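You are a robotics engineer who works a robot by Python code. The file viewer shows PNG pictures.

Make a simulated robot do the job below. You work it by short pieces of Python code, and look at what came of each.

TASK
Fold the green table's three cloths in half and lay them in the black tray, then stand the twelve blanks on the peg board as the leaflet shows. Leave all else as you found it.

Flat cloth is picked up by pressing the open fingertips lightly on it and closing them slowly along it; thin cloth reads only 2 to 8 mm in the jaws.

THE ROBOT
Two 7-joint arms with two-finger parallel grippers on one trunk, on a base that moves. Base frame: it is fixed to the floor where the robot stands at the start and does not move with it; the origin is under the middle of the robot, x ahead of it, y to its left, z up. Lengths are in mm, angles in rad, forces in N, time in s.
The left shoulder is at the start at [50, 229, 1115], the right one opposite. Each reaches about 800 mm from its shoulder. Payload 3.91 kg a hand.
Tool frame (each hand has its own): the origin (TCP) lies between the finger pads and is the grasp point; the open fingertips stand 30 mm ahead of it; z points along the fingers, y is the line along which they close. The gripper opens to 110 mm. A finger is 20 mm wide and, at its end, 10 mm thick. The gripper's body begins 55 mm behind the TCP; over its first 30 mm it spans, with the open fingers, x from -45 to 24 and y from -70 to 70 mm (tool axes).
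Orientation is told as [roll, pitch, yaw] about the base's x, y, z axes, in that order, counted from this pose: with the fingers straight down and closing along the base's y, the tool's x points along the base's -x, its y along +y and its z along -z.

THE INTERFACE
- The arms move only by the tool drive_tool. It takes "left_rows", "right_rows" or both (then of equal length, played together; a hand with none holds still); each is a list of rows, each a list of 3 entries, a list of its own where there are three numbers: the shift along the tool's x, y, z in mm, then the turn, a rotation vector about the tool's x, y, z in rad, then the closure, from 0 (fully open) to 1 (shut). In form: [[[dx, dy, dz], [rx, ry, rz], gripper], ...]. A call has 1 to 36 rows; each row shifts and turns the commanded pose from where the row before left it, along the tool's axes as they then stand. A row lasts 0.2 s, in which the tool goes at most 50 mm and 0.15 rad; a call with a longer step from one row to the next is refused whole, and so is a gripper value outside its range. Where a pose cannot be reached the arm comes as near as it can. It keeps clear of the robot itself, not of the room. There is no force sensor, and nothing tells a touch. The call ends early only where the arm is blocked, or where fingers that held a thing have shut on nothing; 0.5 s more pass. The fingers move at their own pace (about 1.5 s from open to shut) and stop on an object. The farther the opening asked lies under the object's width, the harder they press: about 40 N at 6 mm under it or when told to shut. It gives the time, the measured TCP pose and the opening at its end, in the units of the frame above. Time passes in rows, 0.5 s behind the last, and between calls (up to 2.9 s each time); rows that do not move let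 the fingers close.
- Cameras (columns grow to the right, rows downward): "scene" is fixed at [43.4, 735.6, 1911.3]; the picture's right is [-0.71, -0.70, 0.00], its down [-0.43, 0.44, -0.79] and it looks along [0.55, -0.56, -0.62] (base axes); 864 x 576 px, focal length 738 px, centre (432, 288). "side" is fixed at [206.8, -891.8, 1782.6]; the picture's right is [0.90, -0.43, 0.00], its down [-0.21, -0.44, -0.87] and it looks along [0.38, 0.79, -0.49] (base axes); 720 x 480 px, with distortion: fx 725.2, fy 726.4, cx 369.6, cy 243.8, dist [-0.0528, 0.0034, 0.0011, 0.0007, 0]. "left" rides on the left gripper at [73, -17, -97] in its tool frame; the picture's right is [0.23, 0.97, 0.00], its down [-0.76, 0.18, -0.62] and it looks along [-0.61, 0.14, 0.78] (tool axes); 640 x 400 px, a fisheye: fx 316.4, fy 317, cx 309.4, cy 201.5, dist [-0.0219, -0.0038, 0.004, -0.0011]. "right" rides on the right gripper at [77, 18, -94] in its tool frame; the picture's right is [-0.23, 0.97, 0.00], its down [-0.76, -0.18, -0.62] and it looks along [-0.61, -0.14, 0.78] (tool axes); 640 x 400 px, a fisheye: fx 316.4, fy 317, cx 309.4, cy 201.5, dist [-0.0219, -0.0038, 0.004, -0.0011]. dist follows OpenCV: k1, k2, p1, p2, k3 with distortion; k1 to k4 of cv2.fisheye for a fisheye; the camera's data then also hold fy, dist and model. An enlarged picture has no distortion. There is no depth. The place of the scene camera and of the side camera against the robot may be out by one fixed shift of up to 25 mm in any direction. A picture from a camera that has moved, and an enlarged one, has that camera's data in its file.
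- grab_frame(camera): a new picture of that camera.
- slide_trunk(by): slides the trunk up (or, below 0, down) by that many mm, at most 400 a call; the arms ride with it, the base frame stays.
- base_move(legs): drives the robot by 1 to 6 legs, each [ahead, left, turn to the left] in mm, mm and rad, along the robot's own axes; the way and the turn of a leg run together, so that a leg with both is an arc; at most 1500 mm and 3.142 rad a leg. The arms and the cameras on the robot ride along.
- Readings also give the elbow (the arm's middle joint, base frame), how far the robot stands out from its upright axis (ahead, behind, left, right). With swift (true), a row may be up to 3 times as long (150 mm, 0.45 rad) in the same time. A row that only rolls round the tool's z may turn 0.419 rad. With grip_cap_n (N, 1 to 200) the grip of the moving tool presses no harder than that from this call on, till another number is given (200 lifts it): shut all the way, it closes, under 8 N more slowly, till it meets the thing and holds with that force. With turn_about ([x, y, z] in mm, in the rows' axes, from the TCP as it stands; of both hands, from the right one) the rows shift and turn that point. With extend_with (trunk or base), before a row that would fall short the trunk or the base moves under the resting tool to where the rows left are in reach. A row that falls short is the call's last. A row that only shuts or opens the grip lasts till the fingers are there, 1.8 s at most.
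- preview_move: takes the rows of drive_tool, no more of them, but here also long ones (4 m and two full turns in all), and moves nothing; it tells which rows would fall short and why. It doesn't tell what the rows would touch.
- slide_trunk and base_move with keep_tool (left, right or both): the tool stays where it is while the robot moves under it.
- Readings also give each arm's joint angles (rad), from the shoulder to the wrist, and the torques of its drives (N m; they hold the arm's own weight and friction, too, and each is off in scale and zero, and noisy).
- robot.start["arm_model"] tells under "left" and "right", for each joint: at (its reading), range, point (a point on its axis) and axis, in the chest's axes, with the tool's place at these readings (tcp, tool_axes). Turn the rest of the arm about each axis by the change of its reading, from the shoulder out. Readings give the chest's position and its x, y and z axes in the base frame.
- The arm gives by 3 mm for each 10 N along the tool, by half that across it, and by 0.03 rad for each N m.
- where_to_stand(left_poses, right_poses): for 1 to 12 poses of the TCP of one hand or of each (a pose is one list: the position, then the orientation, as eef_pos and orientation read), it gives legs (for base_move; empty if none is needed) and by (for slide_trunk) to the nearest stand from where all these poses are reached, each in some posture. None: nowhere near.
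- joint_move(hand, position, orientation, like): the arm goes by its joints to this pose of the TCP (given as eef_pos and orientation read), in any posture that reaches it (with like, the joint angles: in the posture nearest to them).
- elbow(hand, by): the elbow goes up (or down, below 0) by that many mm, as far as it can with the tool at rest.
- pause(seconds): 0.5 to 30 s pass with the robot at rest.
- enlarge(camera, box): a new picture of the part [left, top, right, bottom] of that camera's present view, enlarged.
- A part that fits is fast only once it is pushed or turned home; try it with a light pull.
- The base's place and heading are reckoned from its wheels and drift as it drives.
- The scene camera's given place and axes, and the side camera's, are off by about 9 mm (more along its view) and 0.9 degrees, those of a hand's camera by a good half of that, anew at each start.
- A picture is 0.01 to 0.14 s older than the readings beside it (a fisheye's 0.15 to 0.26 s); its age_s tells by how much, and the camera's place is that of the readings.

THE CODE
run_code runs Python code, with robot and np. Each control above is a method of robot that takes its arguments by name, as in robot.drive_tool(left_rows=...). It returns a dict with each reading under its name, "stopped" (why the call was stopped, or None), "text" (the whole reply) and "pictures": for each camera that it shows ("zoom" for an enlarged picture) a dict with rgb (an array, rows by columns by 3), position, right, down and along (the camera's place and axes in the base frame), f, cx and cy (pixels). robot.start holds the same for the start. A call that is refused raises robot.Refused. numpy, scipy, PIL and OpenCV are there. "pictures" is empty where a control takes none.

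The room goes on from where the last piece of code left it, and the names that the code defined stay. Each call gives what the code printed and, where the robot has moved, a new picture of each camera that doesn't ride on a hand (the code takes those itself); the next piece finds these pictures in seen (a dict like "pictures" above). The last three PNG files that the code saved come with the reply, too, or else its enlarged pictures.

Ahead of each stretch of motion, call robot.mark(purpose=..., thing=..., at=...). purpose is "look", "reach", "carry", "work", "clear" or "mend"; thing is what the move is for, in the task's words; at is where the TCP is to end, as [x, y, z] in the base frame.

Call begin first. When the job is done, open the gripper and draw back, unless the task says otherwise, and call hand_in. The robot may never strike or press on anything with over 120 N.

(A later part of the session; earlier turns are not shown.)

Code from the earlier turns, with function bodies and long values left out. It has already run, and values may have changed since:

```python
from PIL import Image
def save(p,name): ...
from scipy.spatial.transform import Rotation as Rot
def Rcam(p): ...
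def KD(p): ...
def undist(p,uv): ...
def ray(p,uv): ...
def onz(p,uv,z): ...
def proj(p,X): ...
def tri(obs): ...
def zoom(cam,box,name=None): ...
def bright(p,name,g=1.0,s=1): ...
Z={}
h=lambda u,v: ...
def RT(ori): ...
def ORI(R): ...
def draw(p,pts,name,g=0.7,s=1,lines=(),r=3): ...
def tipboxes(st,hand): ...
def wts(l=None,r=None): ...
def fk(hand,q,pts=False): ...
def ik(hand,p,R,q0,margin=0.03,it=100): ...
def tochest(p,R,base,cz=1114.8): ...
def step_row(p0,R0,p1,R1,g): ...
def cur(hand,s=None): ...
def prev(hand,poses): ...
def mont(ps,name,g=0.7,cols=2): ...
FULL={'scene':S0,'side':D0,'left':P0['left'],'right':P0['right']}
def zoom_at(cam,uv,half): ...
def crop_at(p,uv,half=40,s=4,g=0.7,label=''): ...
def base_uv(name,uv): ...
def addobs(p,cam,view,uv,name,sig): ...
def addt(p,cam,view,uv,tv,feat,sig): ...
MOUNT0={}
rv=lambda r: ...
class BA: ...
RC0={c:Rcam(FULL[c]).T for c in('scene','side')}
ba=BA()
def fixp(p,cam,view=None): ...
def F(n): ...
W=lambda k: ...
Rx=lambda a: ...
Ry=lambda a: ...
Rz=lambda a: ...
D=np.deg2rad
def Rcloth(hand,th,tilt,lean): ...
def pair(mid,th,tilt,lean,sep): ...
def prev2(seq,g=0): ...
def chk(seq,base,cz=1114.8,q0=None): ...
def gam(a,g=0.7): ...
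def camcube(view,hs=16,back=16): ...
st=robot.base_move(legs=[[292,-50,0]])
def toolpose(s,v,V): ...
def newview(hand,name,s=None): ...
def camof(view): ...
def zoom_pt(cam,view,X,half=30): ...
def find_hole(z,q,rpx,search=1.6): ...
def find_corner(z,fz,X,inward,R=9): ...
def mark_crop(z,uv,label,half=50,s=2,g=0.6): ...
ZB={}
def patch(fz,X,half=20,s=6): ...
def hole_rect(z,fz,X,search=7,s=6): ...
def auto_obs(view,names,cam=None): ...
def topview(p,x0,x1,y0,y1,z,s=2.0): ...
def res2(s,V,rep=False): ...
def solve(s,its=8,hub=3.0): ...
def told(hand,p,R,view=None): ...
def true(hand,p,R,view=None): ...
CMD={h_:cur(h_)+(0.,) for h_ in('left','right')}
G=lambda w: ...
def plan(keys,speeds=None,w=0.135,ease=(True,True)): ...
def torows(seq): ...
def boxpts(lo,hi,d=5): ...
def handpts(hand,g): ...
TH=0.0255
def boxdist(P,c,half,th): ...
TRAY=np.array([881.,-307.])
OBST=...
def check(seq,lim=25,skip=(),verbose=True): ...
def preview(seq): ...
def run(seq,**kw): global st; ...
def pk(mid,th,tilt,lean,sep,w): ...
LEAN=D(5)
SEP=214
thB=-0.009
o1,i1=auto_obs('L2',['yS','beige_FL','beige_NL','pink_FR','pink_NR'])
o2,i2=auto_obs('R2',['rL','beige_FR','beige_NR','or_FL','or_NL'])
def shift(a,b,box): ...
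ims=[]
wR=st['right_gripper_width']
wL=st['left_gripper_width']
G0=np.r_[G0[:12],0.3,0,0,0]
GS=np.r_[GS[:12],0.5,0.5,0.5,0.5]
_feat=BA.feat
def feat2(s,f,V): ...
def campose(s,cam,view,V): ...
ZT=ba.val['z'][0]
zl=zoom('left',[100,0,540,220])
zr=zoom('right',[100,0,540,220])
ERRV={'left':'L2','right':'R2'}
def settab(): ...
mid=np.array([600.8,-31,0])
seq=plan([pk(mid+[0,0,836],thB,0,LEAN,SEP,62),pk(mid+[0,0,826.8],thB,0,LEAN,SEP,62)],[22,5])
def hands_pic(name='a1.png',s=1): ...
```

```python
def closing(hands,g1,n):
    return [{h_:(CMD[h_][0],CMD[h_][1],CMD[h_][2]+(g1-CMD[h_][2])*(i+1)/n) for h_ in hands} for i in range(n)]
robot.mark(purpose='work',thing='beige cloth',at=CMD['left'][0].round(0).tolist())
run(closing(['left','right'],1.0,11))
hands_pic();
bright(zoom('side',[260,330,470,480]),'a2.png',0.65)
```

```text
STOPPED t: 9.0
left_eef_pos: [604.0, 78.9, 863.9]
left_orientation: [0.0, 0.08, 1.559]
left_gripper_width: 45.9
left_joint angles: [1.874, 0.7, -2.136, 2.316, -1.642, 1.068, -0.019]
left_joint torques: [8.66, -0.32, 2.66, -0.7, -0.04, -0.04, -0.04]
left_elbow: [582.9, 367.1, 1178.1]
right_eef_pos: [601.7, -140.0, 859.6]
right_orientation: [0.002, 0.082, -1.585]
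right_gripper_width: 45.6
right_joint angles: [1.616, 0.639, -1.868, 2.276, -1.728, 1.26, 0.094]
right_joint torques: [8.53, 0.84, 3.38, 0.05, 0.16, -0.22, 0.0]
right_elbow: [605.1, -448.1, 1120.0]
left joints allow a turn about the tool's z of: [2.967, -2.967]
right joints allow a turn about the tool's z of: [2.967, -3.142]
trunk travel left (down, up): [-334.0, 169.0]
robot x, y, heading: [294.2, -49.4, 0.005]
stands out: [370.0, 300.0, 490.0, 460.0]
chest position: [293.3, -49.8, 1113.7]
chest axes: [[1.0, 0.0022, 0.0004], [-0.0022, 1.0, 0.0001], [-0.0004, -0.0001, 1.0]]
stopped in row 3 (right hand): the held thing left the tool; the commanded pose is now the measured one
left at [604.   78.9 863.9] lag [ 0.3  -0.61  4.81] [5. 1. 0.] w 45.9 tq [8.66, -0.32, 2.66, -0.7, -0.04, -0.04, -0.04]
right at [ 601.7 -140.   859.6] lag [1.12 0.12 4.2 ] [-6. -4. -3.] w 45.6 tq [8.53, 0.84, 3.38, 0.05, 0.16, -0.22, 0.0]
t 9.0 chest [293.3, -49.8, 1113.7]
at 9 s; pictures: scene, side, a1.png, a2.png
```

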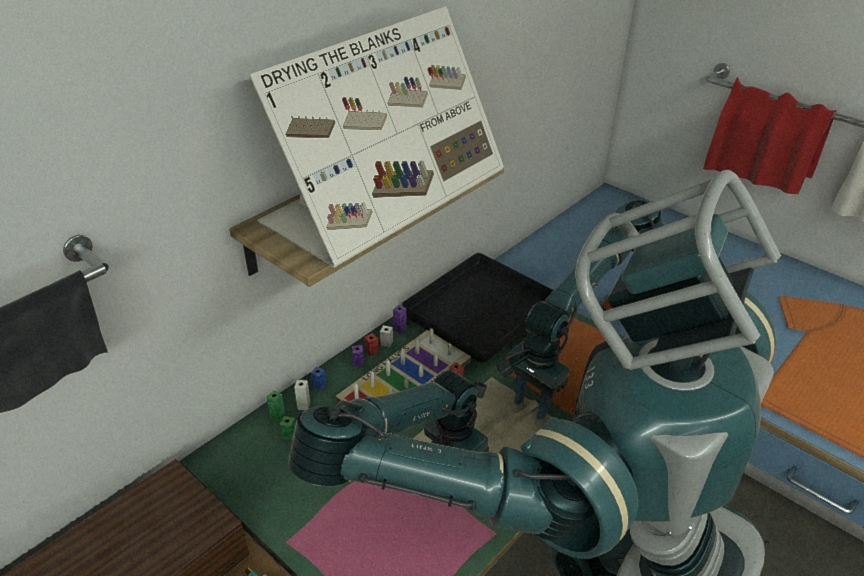

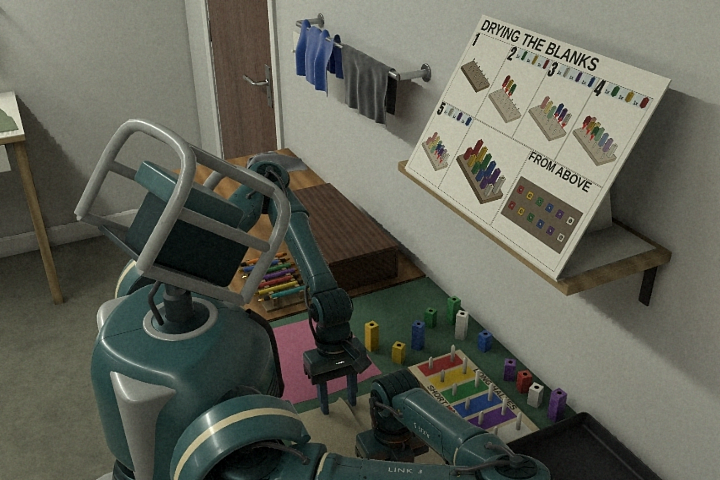

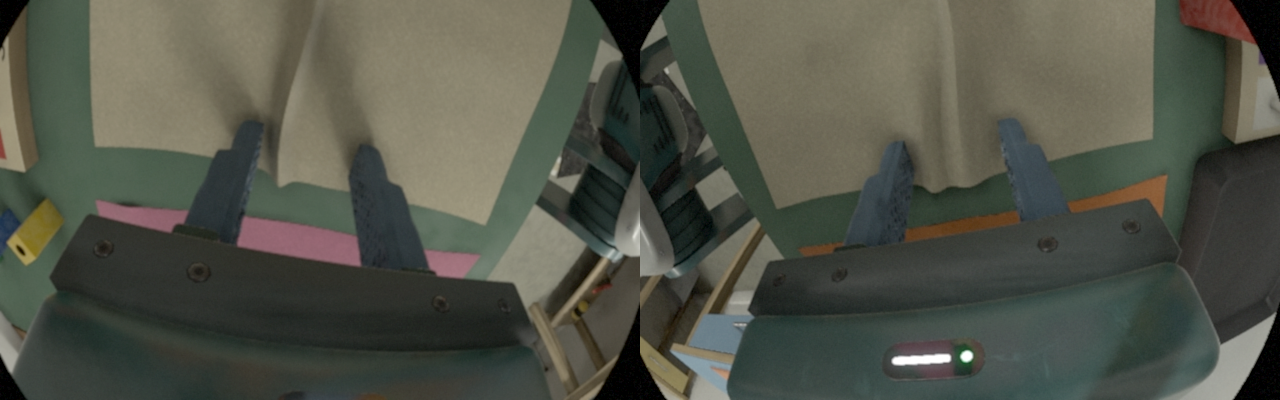

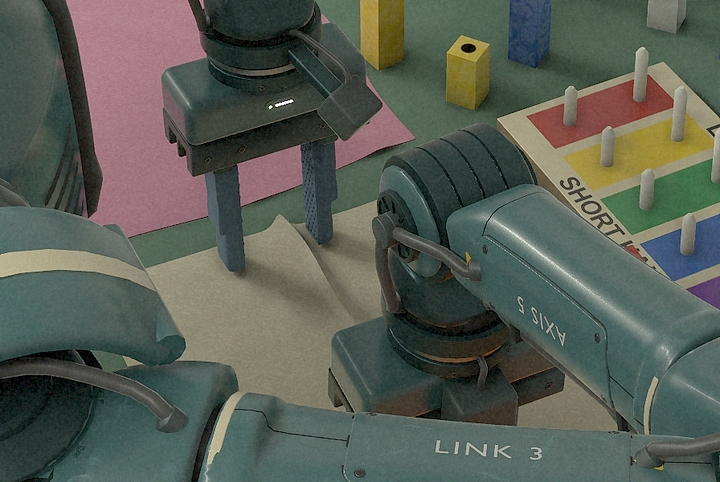

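```python
def run(seq,**kw):
    global st
    st=robot.drive_tool(**torows(seq),**kw)
    if st['stopped']: print('STOPPED',st['stopped'],'|',st['text'].split('\n')[-1])
    for h_ in seq[0]:
        p,R=cur(h_); dp=p-seq[-1][h_][0]; dr=Rot.from_matrix(R@seq[-1][h_][1].T).as_rotvec()*1e3
        CMD[h_]=seq[-1][h_] if not st['stopped'] else (p,R,G(st[h_+'_gripper_width']))
        print(h_,'at',p,'lag',dp,dr.round(0),'w',st[h_+'_gripper_width'],'tq',st[h_+'_joint torques'])
    print('t',st['t'],'chest',st['chest position'])
    return st
for h_ in CMD: CMD[h_]=CMD[h_][:2]+(G(45.5),)
ws=[45.5,40.5,35.5,30.5,25.5,20.5,15.5,10.5,5.5,0,0,0]
zs=[827.8,827.6,827.4,827.2,827.0,827.2,827.4,827.6,827.8,828,828.2,828.4]
seq=[pk(mid+[0,0,z],thB,0,LEAN,SEP,w) for w,z in zip(ws,zs)]
robot.mark(purpose='work',thing='beige cloth',at=seq[-1]['left'][0].round(0).tolist())
run(seq)
hands_pic();
bright(zoom('side',[260,330,470,480]),'a2.png',0.65)
```

```text
left at [603.3  78.6 863.7] lag [-0.4  -0.91  3.01] [-2. -4. -3.] w 4.8 tq [7.55, -0.64, 1.76, -1.29, -0.29, 0.06, -0.06]
right at [ 598.8 -139.4  859.6] lag [-1.78  0.72  2.6 ] [6. 3. 3.] w 3.4 tq [7.56, 1.63, 2.28, -1.23, -0.5, 0.33, -0.13]
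t 16.7 chest [292.8, -49.8, 1113.9]
at 17 s; pictures: scene, side, a1.png, a2.png
```

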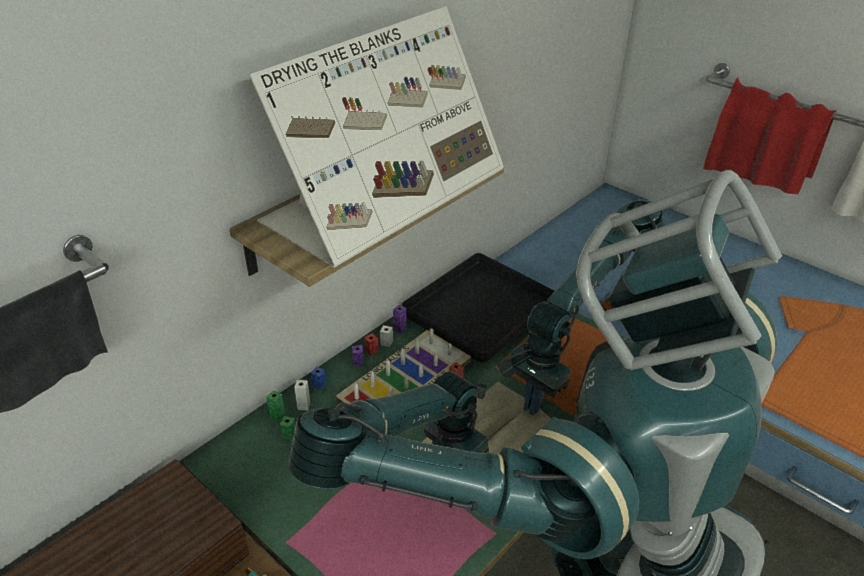

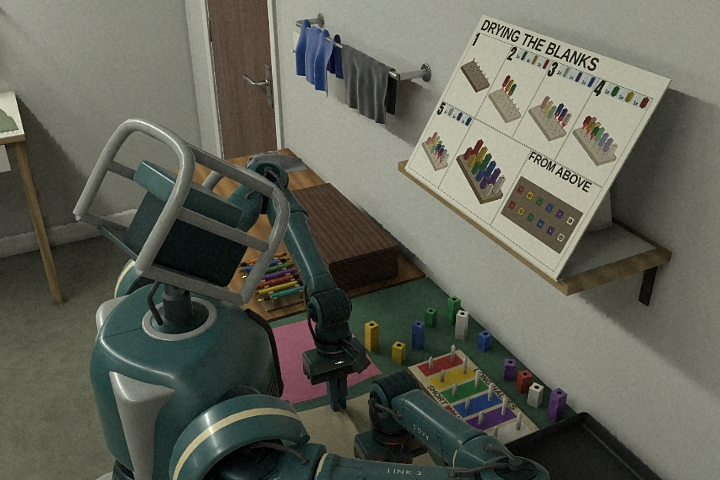

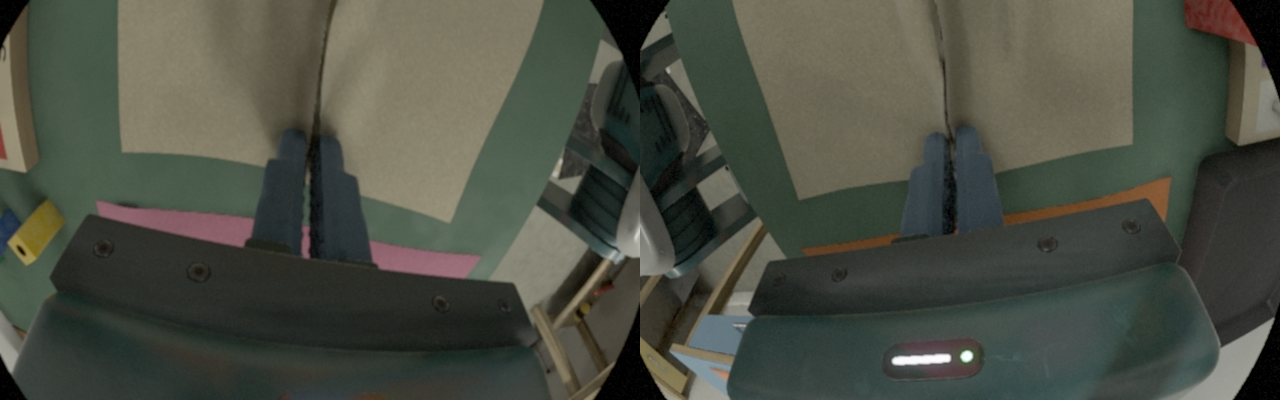

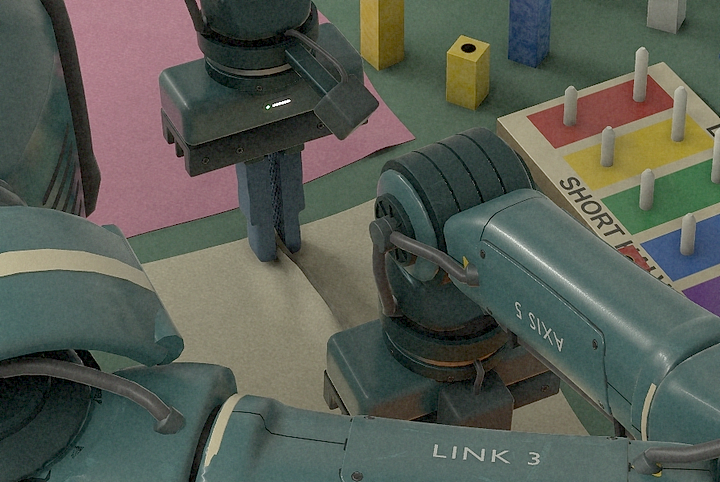

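```python
VN=[2]
def viewnow(hand):
    VN[0]+=1; v=hand[0].upper()+str(VN[0]); newview(hand,v); ba.val['v_'+v]=ba.val['v_'+ERRV[hand]].copy(); return v
def handpic(hand,box=None):
    v=viewnow(hand); p=zoom(hand,box) if box else robot.grab_frame(camera=hand)['pictures'][hand]
    return fixp(p,hand,v)
pl=handpic('left'); pr=handpic('right')
print('FL',onz(pl,(121,152),828.5),'NL',onz(pl,(452,222),828.5),'FR',onz(pr,(1133-640,144),828.5),'NR',onz(pr,(801-640,200),828.5))
for h_ in CMD:
    p,R=true(h_,*cur(h_)); print(h_,p+30*R[:,2])
mont([zoom('left',[250,70,380,200]),zoom('right',[245,70,375,200])],'a1.png',0.6)
```

```text
FL [699.78  94.26 828.5 ] NL [509.04 100.49 828.5 ] FR [ 696.86 -154.65  828.5 ] NR [ 497.45 -149.08  828.5 ]
left [601.48  75.03 831.42]
right [ 597.97 -137.1   831.02]
at 17 s; pictures: a1.png
```

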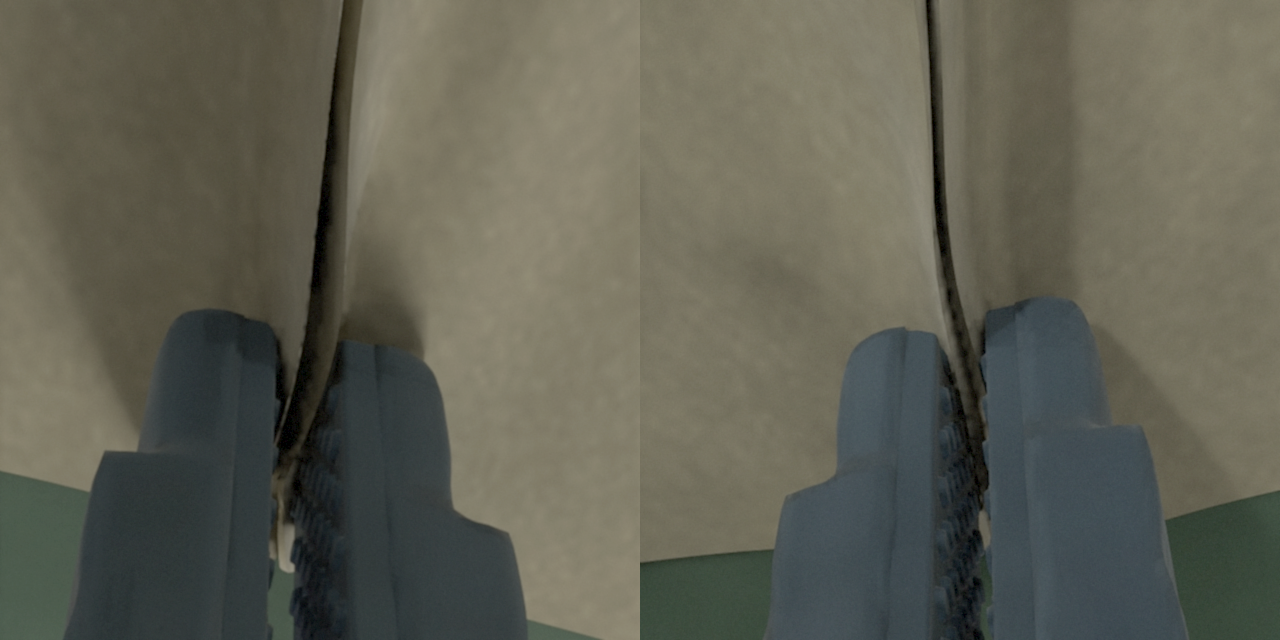

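```python
TY=lambda x:-307+(x-881)*TH
OBST['shelf']=([905,-20,1239],[105,240,14],TH)
keys=[pk([601,-31,900],thB,0,LEAN,SEP,0),pk([612,-75,965],0,0,LEAN,SEP+1,0),pk([665,-240,985],0.015,D(8),LEAN,SEP+2,0),pk([790,TY(790),985],TH,D(30),LEAN,SEP+2,0),pk([945,TY(945),975],TH,D(52),LEAN,SEP+2,0)]
seq=plan(keys,[20,28,36,36,28])
check(seq,45,skip=['table'])
ok=preview(seq)
```

```text
22 rows; near: {'hands': (35.0, 3)}
every row is in reach
at 17 s; pictures: scene, side
```

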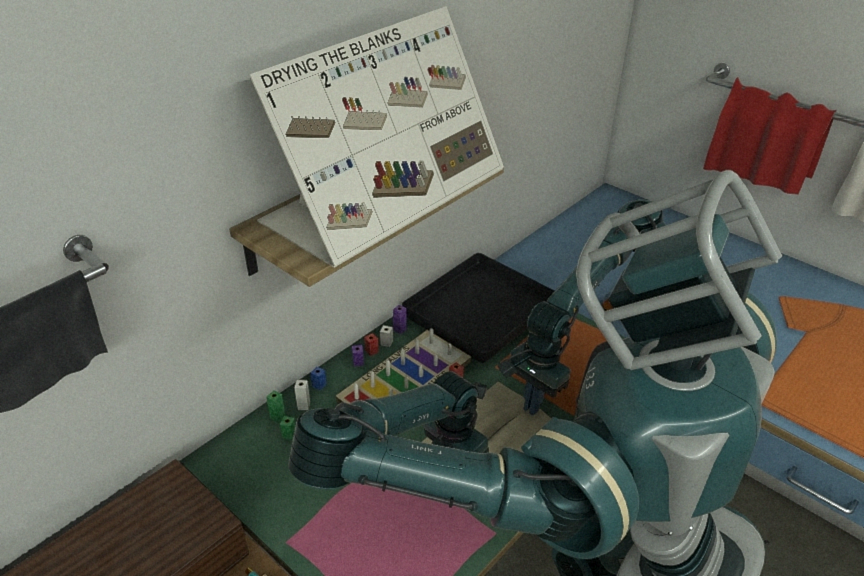

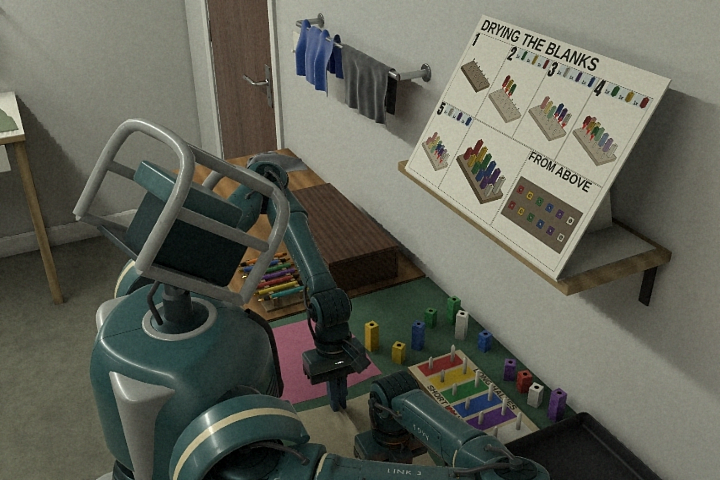

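```python
robot.mark(purpose='carry',thing='beige cloth',at=seq[-1]['left'][0].round(0).tolist())
run(seq)
hands_pic();
bright(zoom('scene',[370,170,610,380]),'a2.png',0.6)
bright(zoom('side',[480,280,720,480]),'a3.png',0.6)
```

```text
left at [ 920.  -195.9  995.1] lag [ 0.08 -0.68 -0.7 ] [-0.  1. -4.] w 2.4 tq [14.95, 2.37, 2.56, -4.96, -0.56, 0.09, 0.03]
right at [ 925.4 -415.9  990.7] lag [ 0.99  0.9  -1.41] [-3.  5.  2.] w 2.4 tq [11.47, 1.13, 5.6, -1.72, -0.49, -0.54, 0.03]
t 21.7 chest [293.6, -49.6, 1113.4]
at 23 s; pictures: scene, side, a1.png, a2.png, a3.png
```

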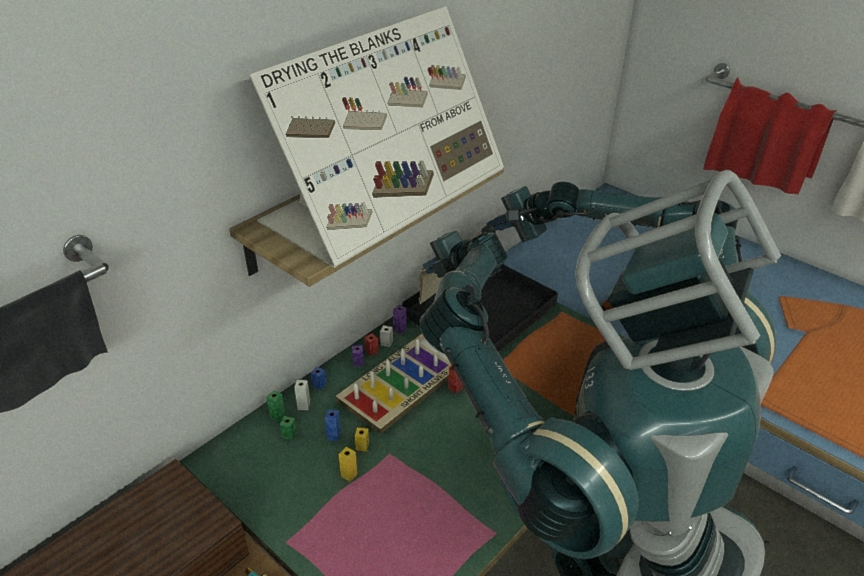

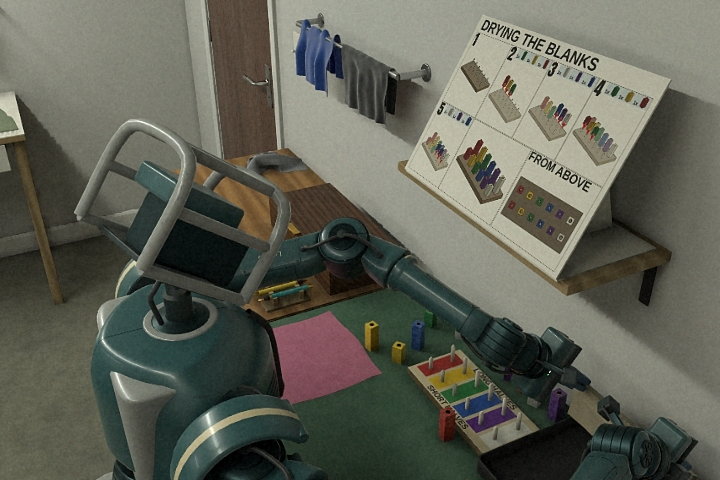

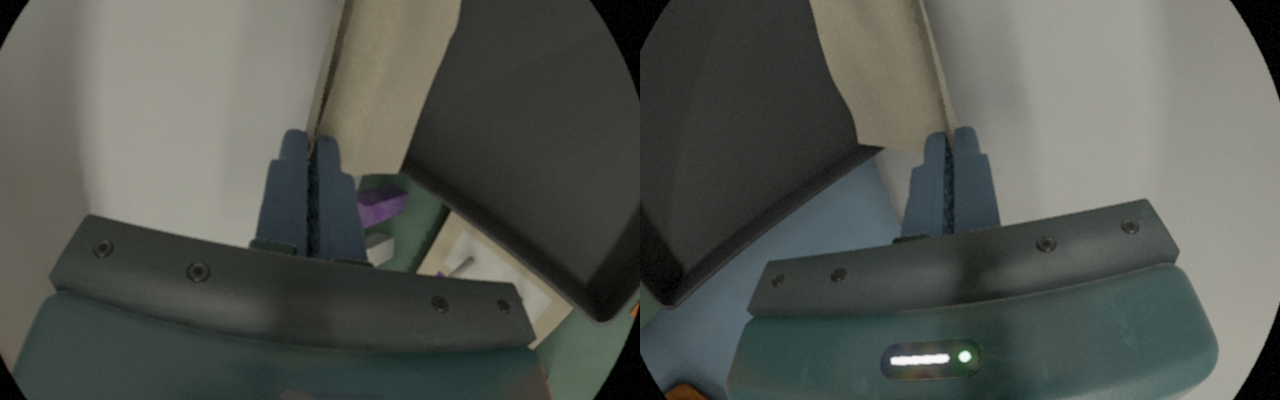

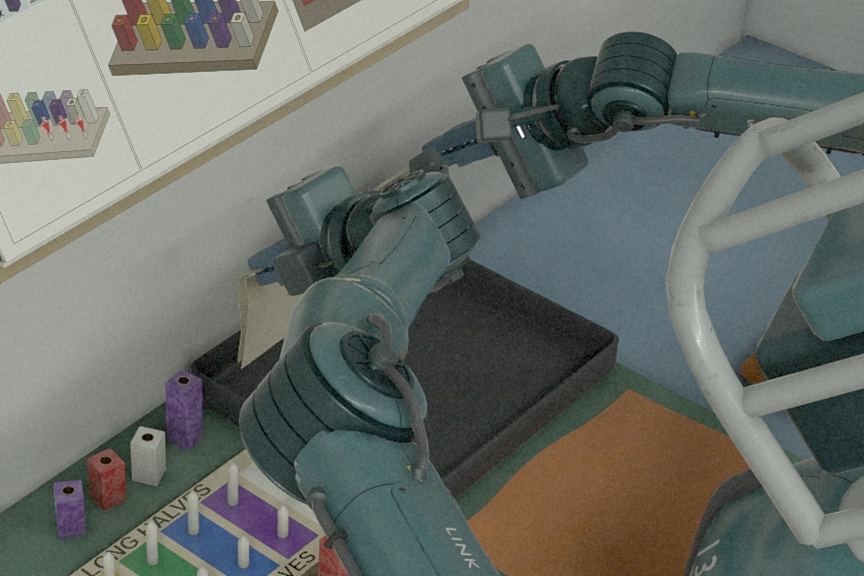

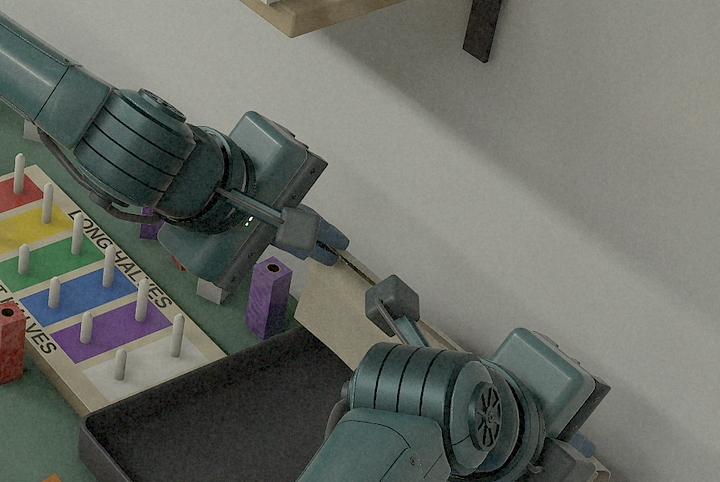

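```python
def fz_(cam,box): return fixp(zoom(cam,box),cam)
a=fz_('scene',[370,170,610,380]); b=fz_('side',[480,280,720,480]); pl=handpic('left'); pr=handpic('right')
print(tri([(a,(240,366)),(b,(294,318))]),tri([(a,(240,366)),(b,(294,318)),(pl,(399,173))]))
print('right corner',[onz(pr,(218,143),z) for z in(870,875,880)])
print('left corner',[onz(pl,(399,173),z) for z in(870,875,880)])
def rect(c,hx,hy,z,th=TH): return [np.r_[c[:2],z]+Rz(th)@[sx*hx,sy*hy,0] for sx,sy in[(-1,-1),(-1,1),(1,1),(1,-1),(-1,-1)]]
tl=[rect(TRAY,125,143,859)]
draw(pl,[],'t1.png',g=0.5,s=1.5,lines=tl); draw(pr,[],'t2.png',g=0.5,s=1.5,lines=tl)
mont([Image.open('t1.png'),Image.open('t2.png')],'a1.png',cols=1)
c=fz_('scene',[400,250,500,325]); bright(c,'a2.png',0.6)
```

```text
(array([ 941.81, -173.11,  885.16]), array([0.52, 0.52])) (array([ 941.25, -173.05,  885.2 ]), array([0.94, 0.29, 0.84]))
right corner [array([ 954.3, -421.8,  870. ]), array([ 951.58, -420.1 ,  875.  ]), array([ 948.86, -418.4 ,  880.  ])]
left corner [array([ 947.96, -165.96,  870.  ]), array([ 945.44, -168.32,  875.  ]), array([ 942.93, -170.68,  880.  ])]
at 23 s; pictures: t2.png, a1.png, a2.png
```

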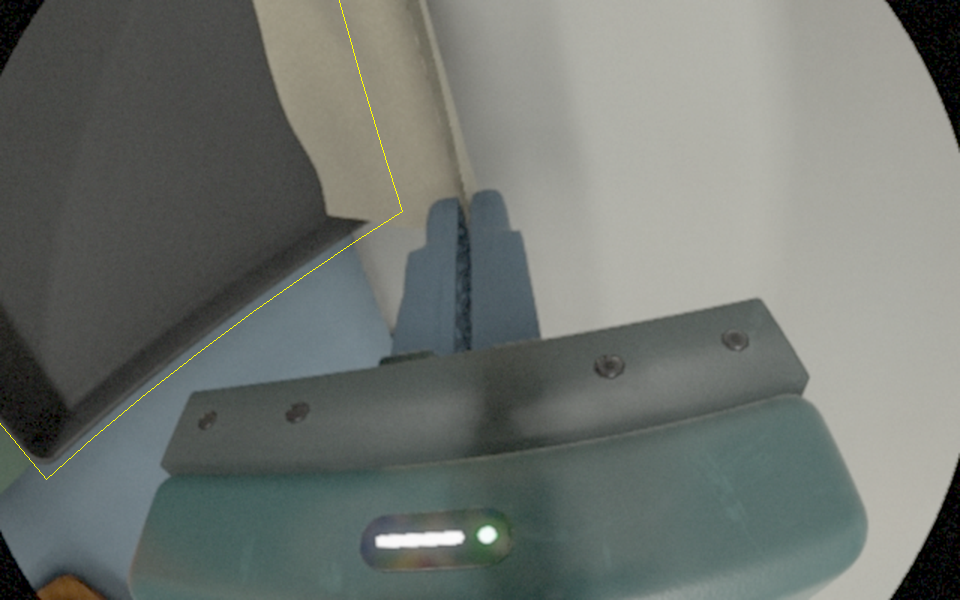

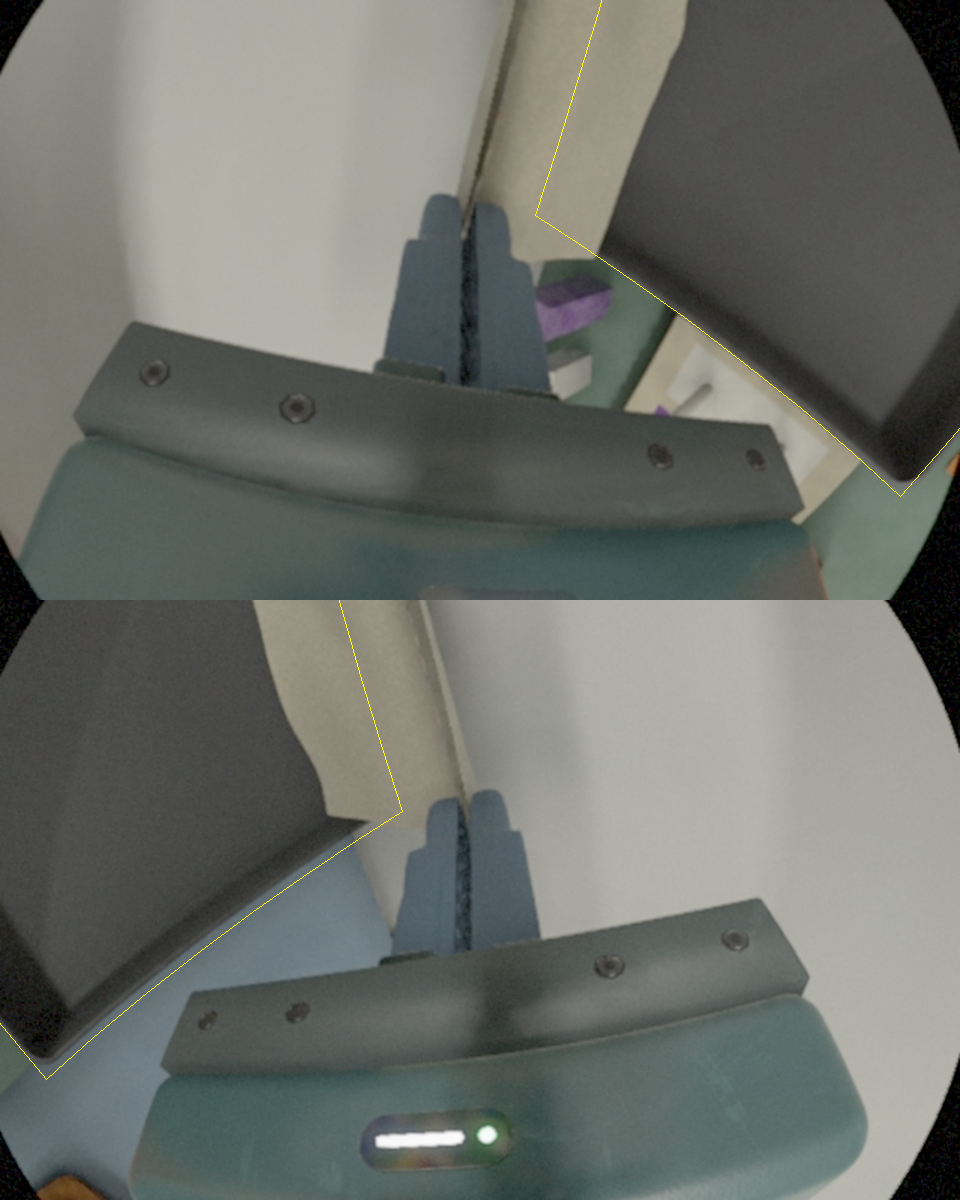

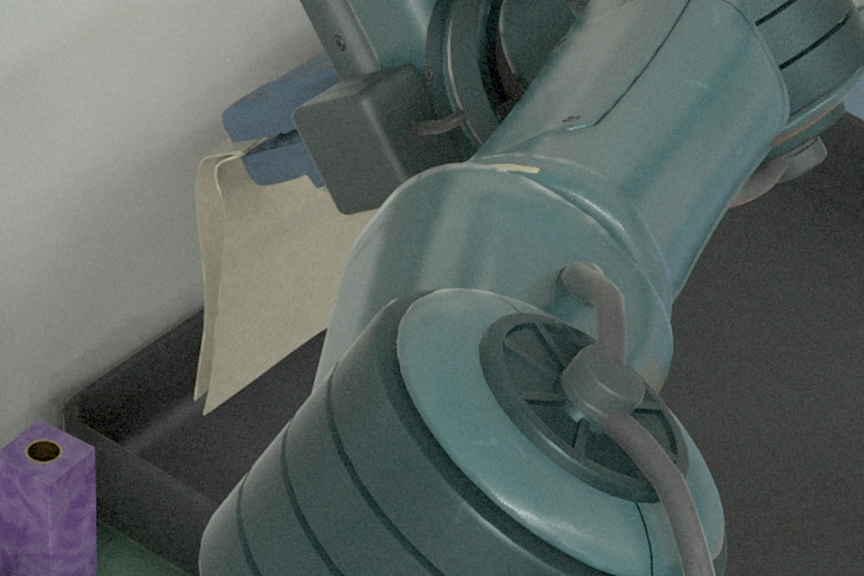

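```python
def laykeys(x0,zf,dy,L=97,sep=SEP+2):
    P=[(x0,zf+L+7,52),(x0-12,zf+L-6,49),(x0-33,zf+L-25,45),(x0-63,zf+44,39),(x0-88,zf+20,34),(x0-100,zf+10,32)]
    return [pk([x,TY(x)+dy,z],TH,D(t),LEAN,sep,0) for x,z,t in P]
seq=plan(laykeys(962,831,-7),[16,12,14,14,12,8])
check(seq,20,skip=[])
if preview(seq):
    robot.mark(purpose='carry',thing='beige cloth',at=seq[-1]['left'][0].round(0).tolist())
    run(seq)
    hands_pic();
    bright(zoom('scene',[390,230,570,380]),'a2.png',0.6)
    bright(zoom('side',[480,320,720,480]),'a3.png',0.6)
```

```text
15 rows; near: {'right trayR': (10.8, 14), 'left table': (7.6, 14), 'right table': (7.6, 14)}
every row is in reach
left at [ 844.6 -204.6  868.6] lag [-0.01 -0.63 -0.15] [-1. -6. -1.] w 2.4 tq [13.26, 0.85, 2.91, -2.24, -0.05, 0.1, -0.01]
right at [ 848.9 -424.5  863.1] lag [-0.2   1.05 -1.96] [-6.  3.  5.] w 2.2 tq [10.57, 1.43, 5.59, -2.38, -0.34, -0.13, -0.06]
t 26.2 chest [293.6, -49.5, 1113.7]
at 26 s; pictures: scene, side, a1.png, a2.png, a3.png
```

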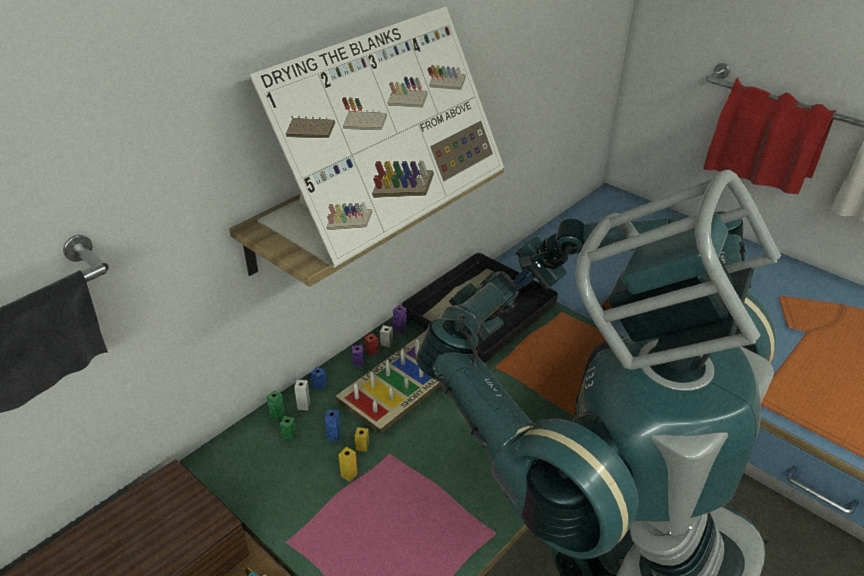

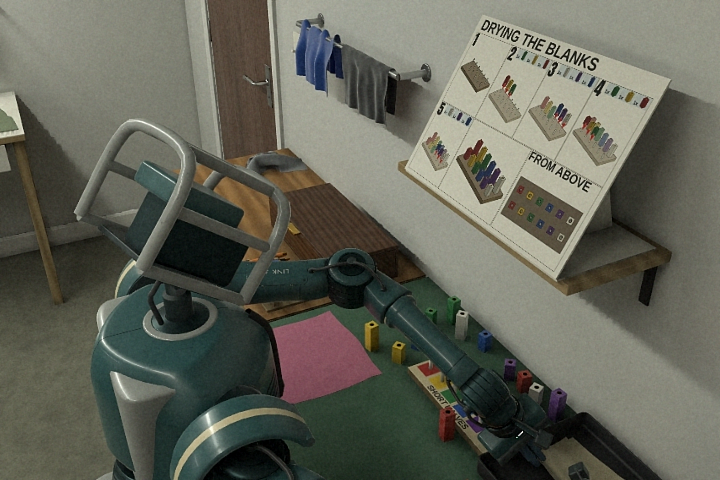

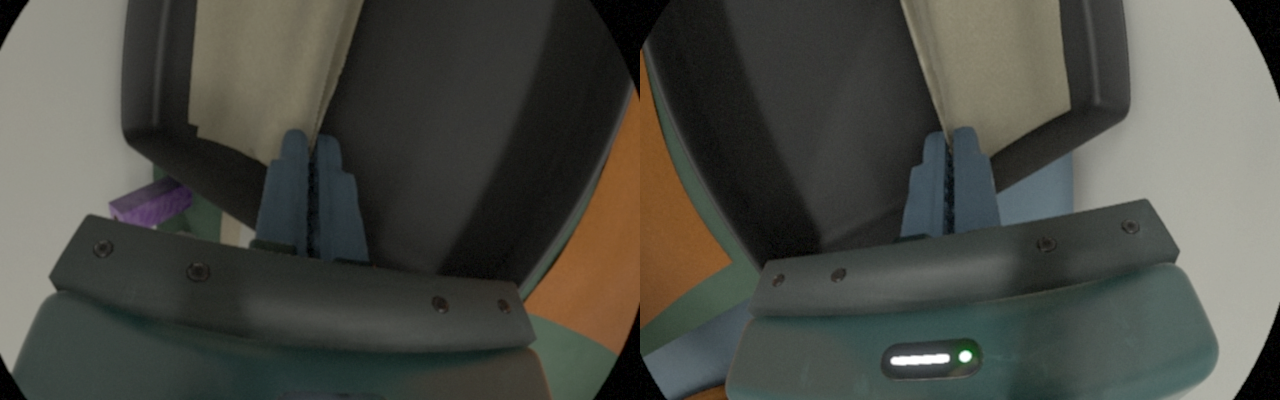

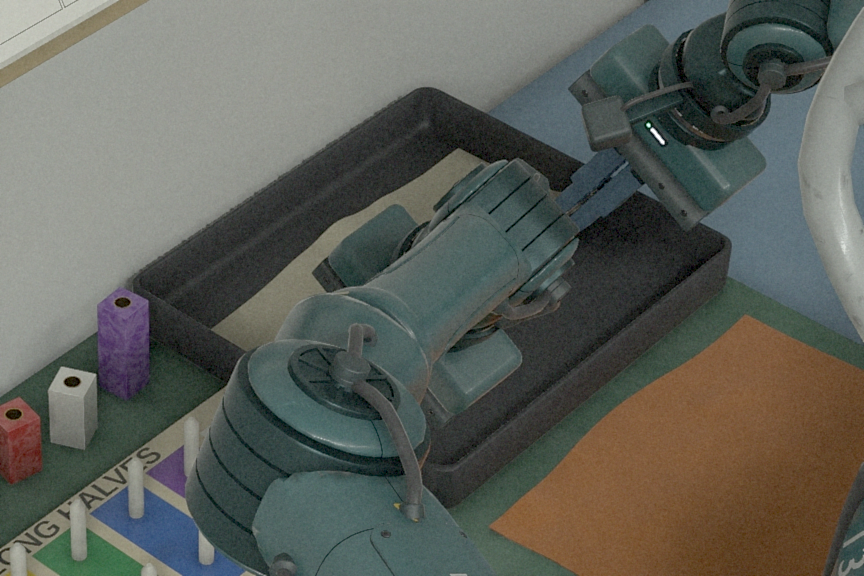

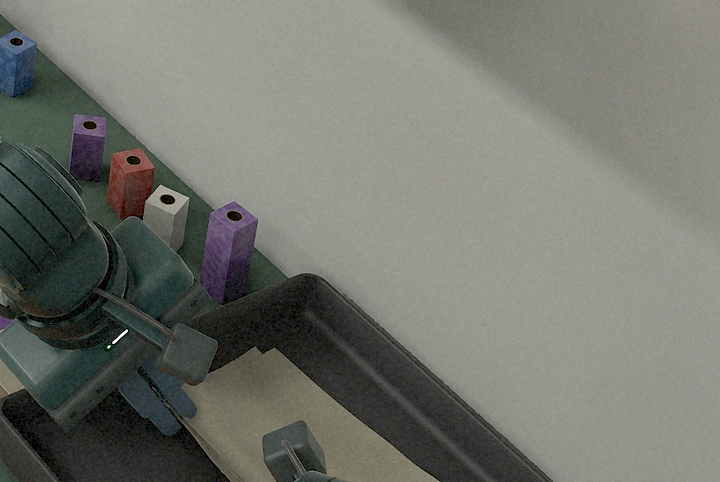

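```python
def relkeys(x,zf,dy):
    P=[(x-2,zf+14,32,12),(x-12,zf+20,32,22),(x-32,zf+36,30,30),(x-70,zf+82,22,44)]
    return [pk([a,TY(a)+dy,z],TH,D(t),LEAN,SEP+2,w) for a,z,t,w in P]
midO=np.array([606.5,-307.5,0]); thO=0.024
rel=relkeys(862,831,-7)
seq=plan(rel+[pk([700,-309,925],thO,D(9),LEAN,SEP,58),pk(midO+[0,0,ZT+50],thO,0,LEAN,SEP,62)],[2,6,14,30,42,42],ease=(False,True))
check(seq,20,skip=[])
print([round((1-P['left'][2])*110) for P in seq])
if preview(seq):
    n=8
    robot.mark(purpose='clear',thing='beige cloth',at=seq[n-1]['left'][0].round(0).tolist())
    run(seq[:n])
    robot.mark(purpose='reach',thing='orange cloth',at=seq[-1]['left'][0].round(0).tolist())
    run(seq[n:])
    hands_pic();
    bright(zoom('scene',[390,230,570,380]),'a2.png',0.6)
    bright(zoom('side',[480,320,720,480]),'a3.png',0.6)
```

```text
14 rows; near: {'left table': (7.8, 0), 'right table': (7.8, 0), 'right trayR': (10.8, 0)}
[6, 10, 16, 20, 25, 28, 34, 40, 47, 54, 58, 61, 62, 62]
every row is in reach
left at [ 791.8 -205.4  931.7] lag [ 0.44 -0.05  0.12] [ 0.  0. -6.] w 39.9 tq [12.67, 0.55, 4.08, -2.57, -0.14, -0.17, -0.03]
right at [ 795.6 -427.2  926.4] lag [-0.26 -0.27 -1.49] [2. 5. 3.] w 40.0 tq [8.41, -1.14, 6.16, -1.33, 0.01, -0.35, -0.06]
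t 28.3 chest [293.9, -49.7, 1113.3]
left at [ 604.9 -197.1  908.7] lag [-0.24 -0.08 -0.9 ] [-2. -4. -1.] w 61.6 tq [10.54, 0.8, 4.36, -1.47, 0.07, -0.27, -0.06]
right at [ 609.  -416.7  905.3] lag [-0.26 -0.09 -0.62] [-3.  2. -1.] w 61.6 tq [5.09, -0.78, 4.87, -0.75, 0.15, -0.03, -0.07]
t 29.9 chest [293.7, -49.5, 1113.4]
at 30 s; pictures: scene, side, a1.png, a2.png, a3.png
```

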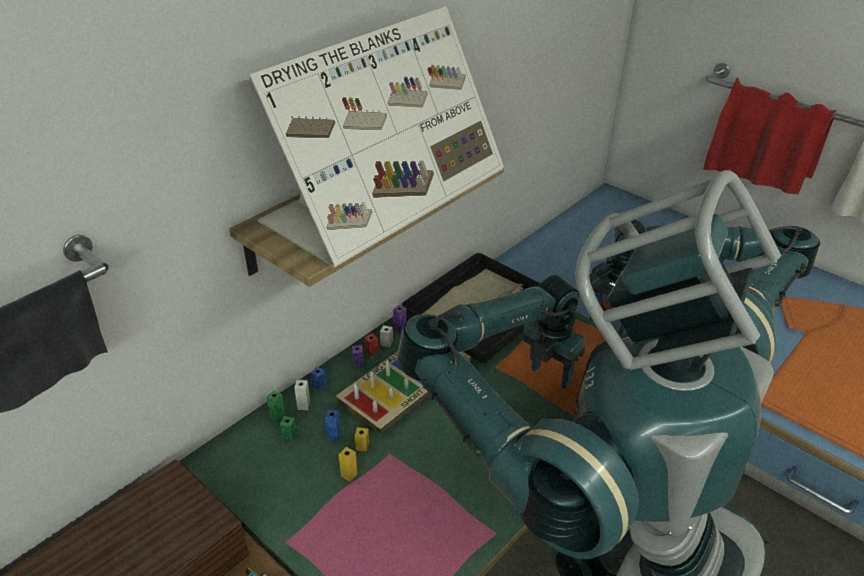

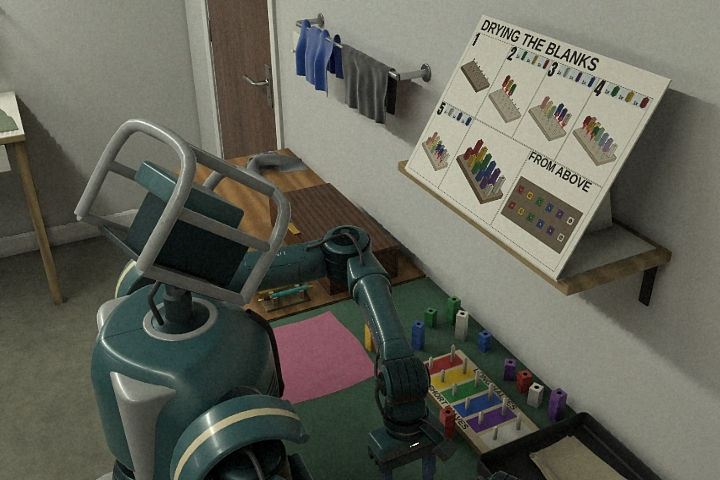

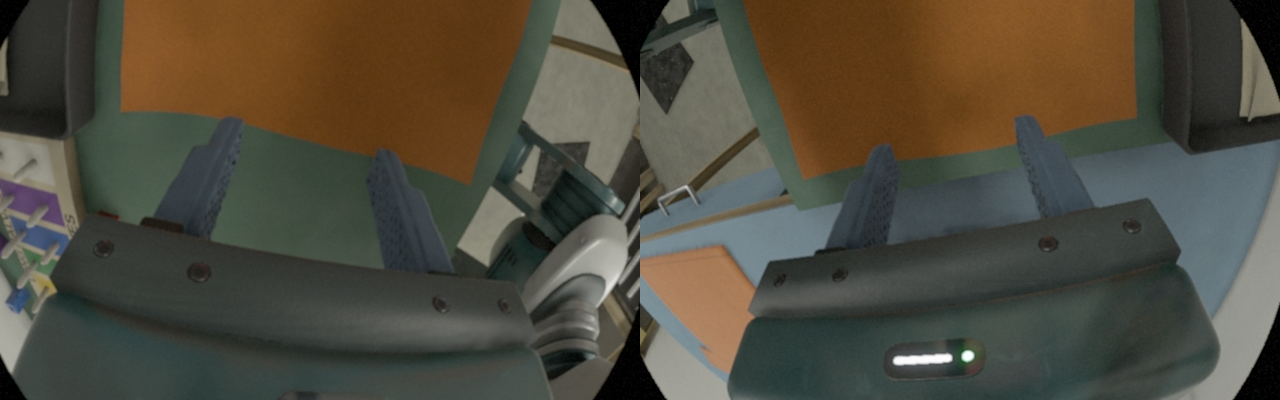

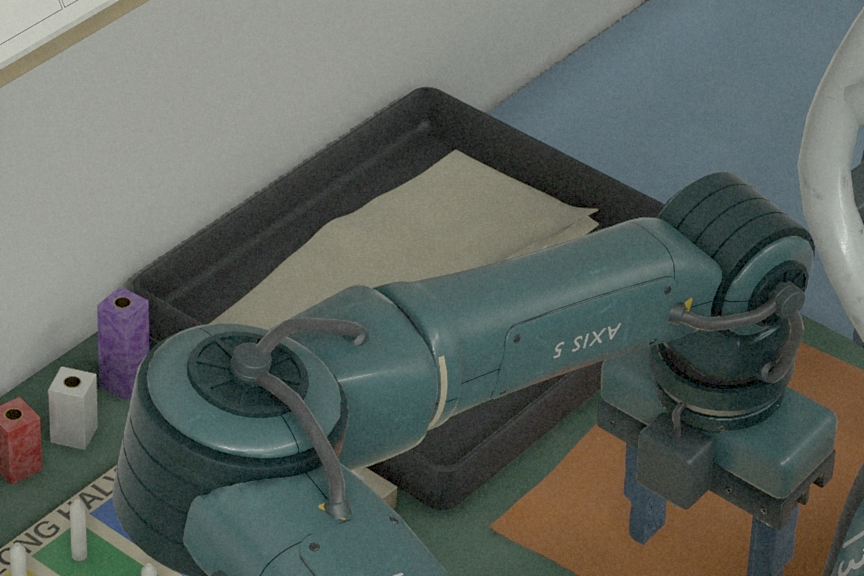

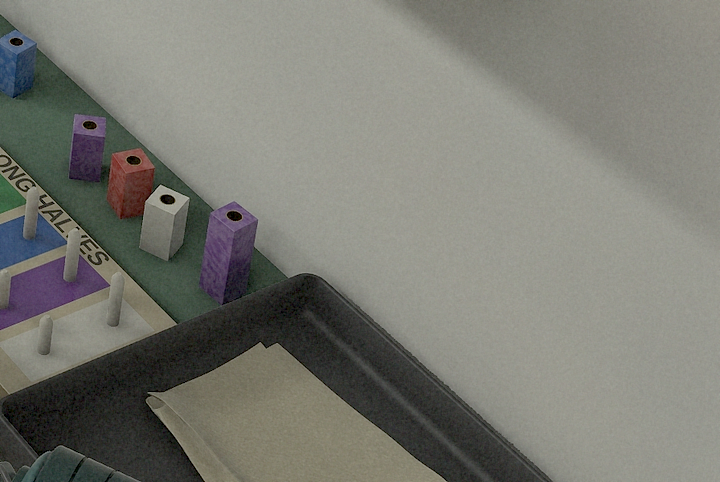

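```python
a=fz_('scene',[450,255,540,315]); b=fz_('side',[515,420,635,480]); c=handpic('right',[560,10,640,140])
bright(a,'a1.png',0.6); bright(b,'a2.png',0.6); 
c2=handpic('left',[0,10,80,140]); mont([c,c2],'a3.png',0.6)
A=fz_('scene',[390,230,570,380]); B=fz_('side',[480,320,720,480])
print(onz(A,[(456,150),(598,210),(598,224)],836)); print(onz(B,[(260,342),(279,343),(147,393),(147,402)],836))
```

```text
[[ 960.75 -424.88  836.  ]
 [ 856.7  -439.19  836.  ]
 [ 847.94 -428.04  836.  ]]
[[ 944.57 -179.43  836.  ]
 [ 954.54 -185.2   836.  ]
 [ 856.52 -183.38  836.  ]
 [ 852.17 -189.23  836.  ]]
at 30 s; pictures: a1.png, a2.png, a3.png
```

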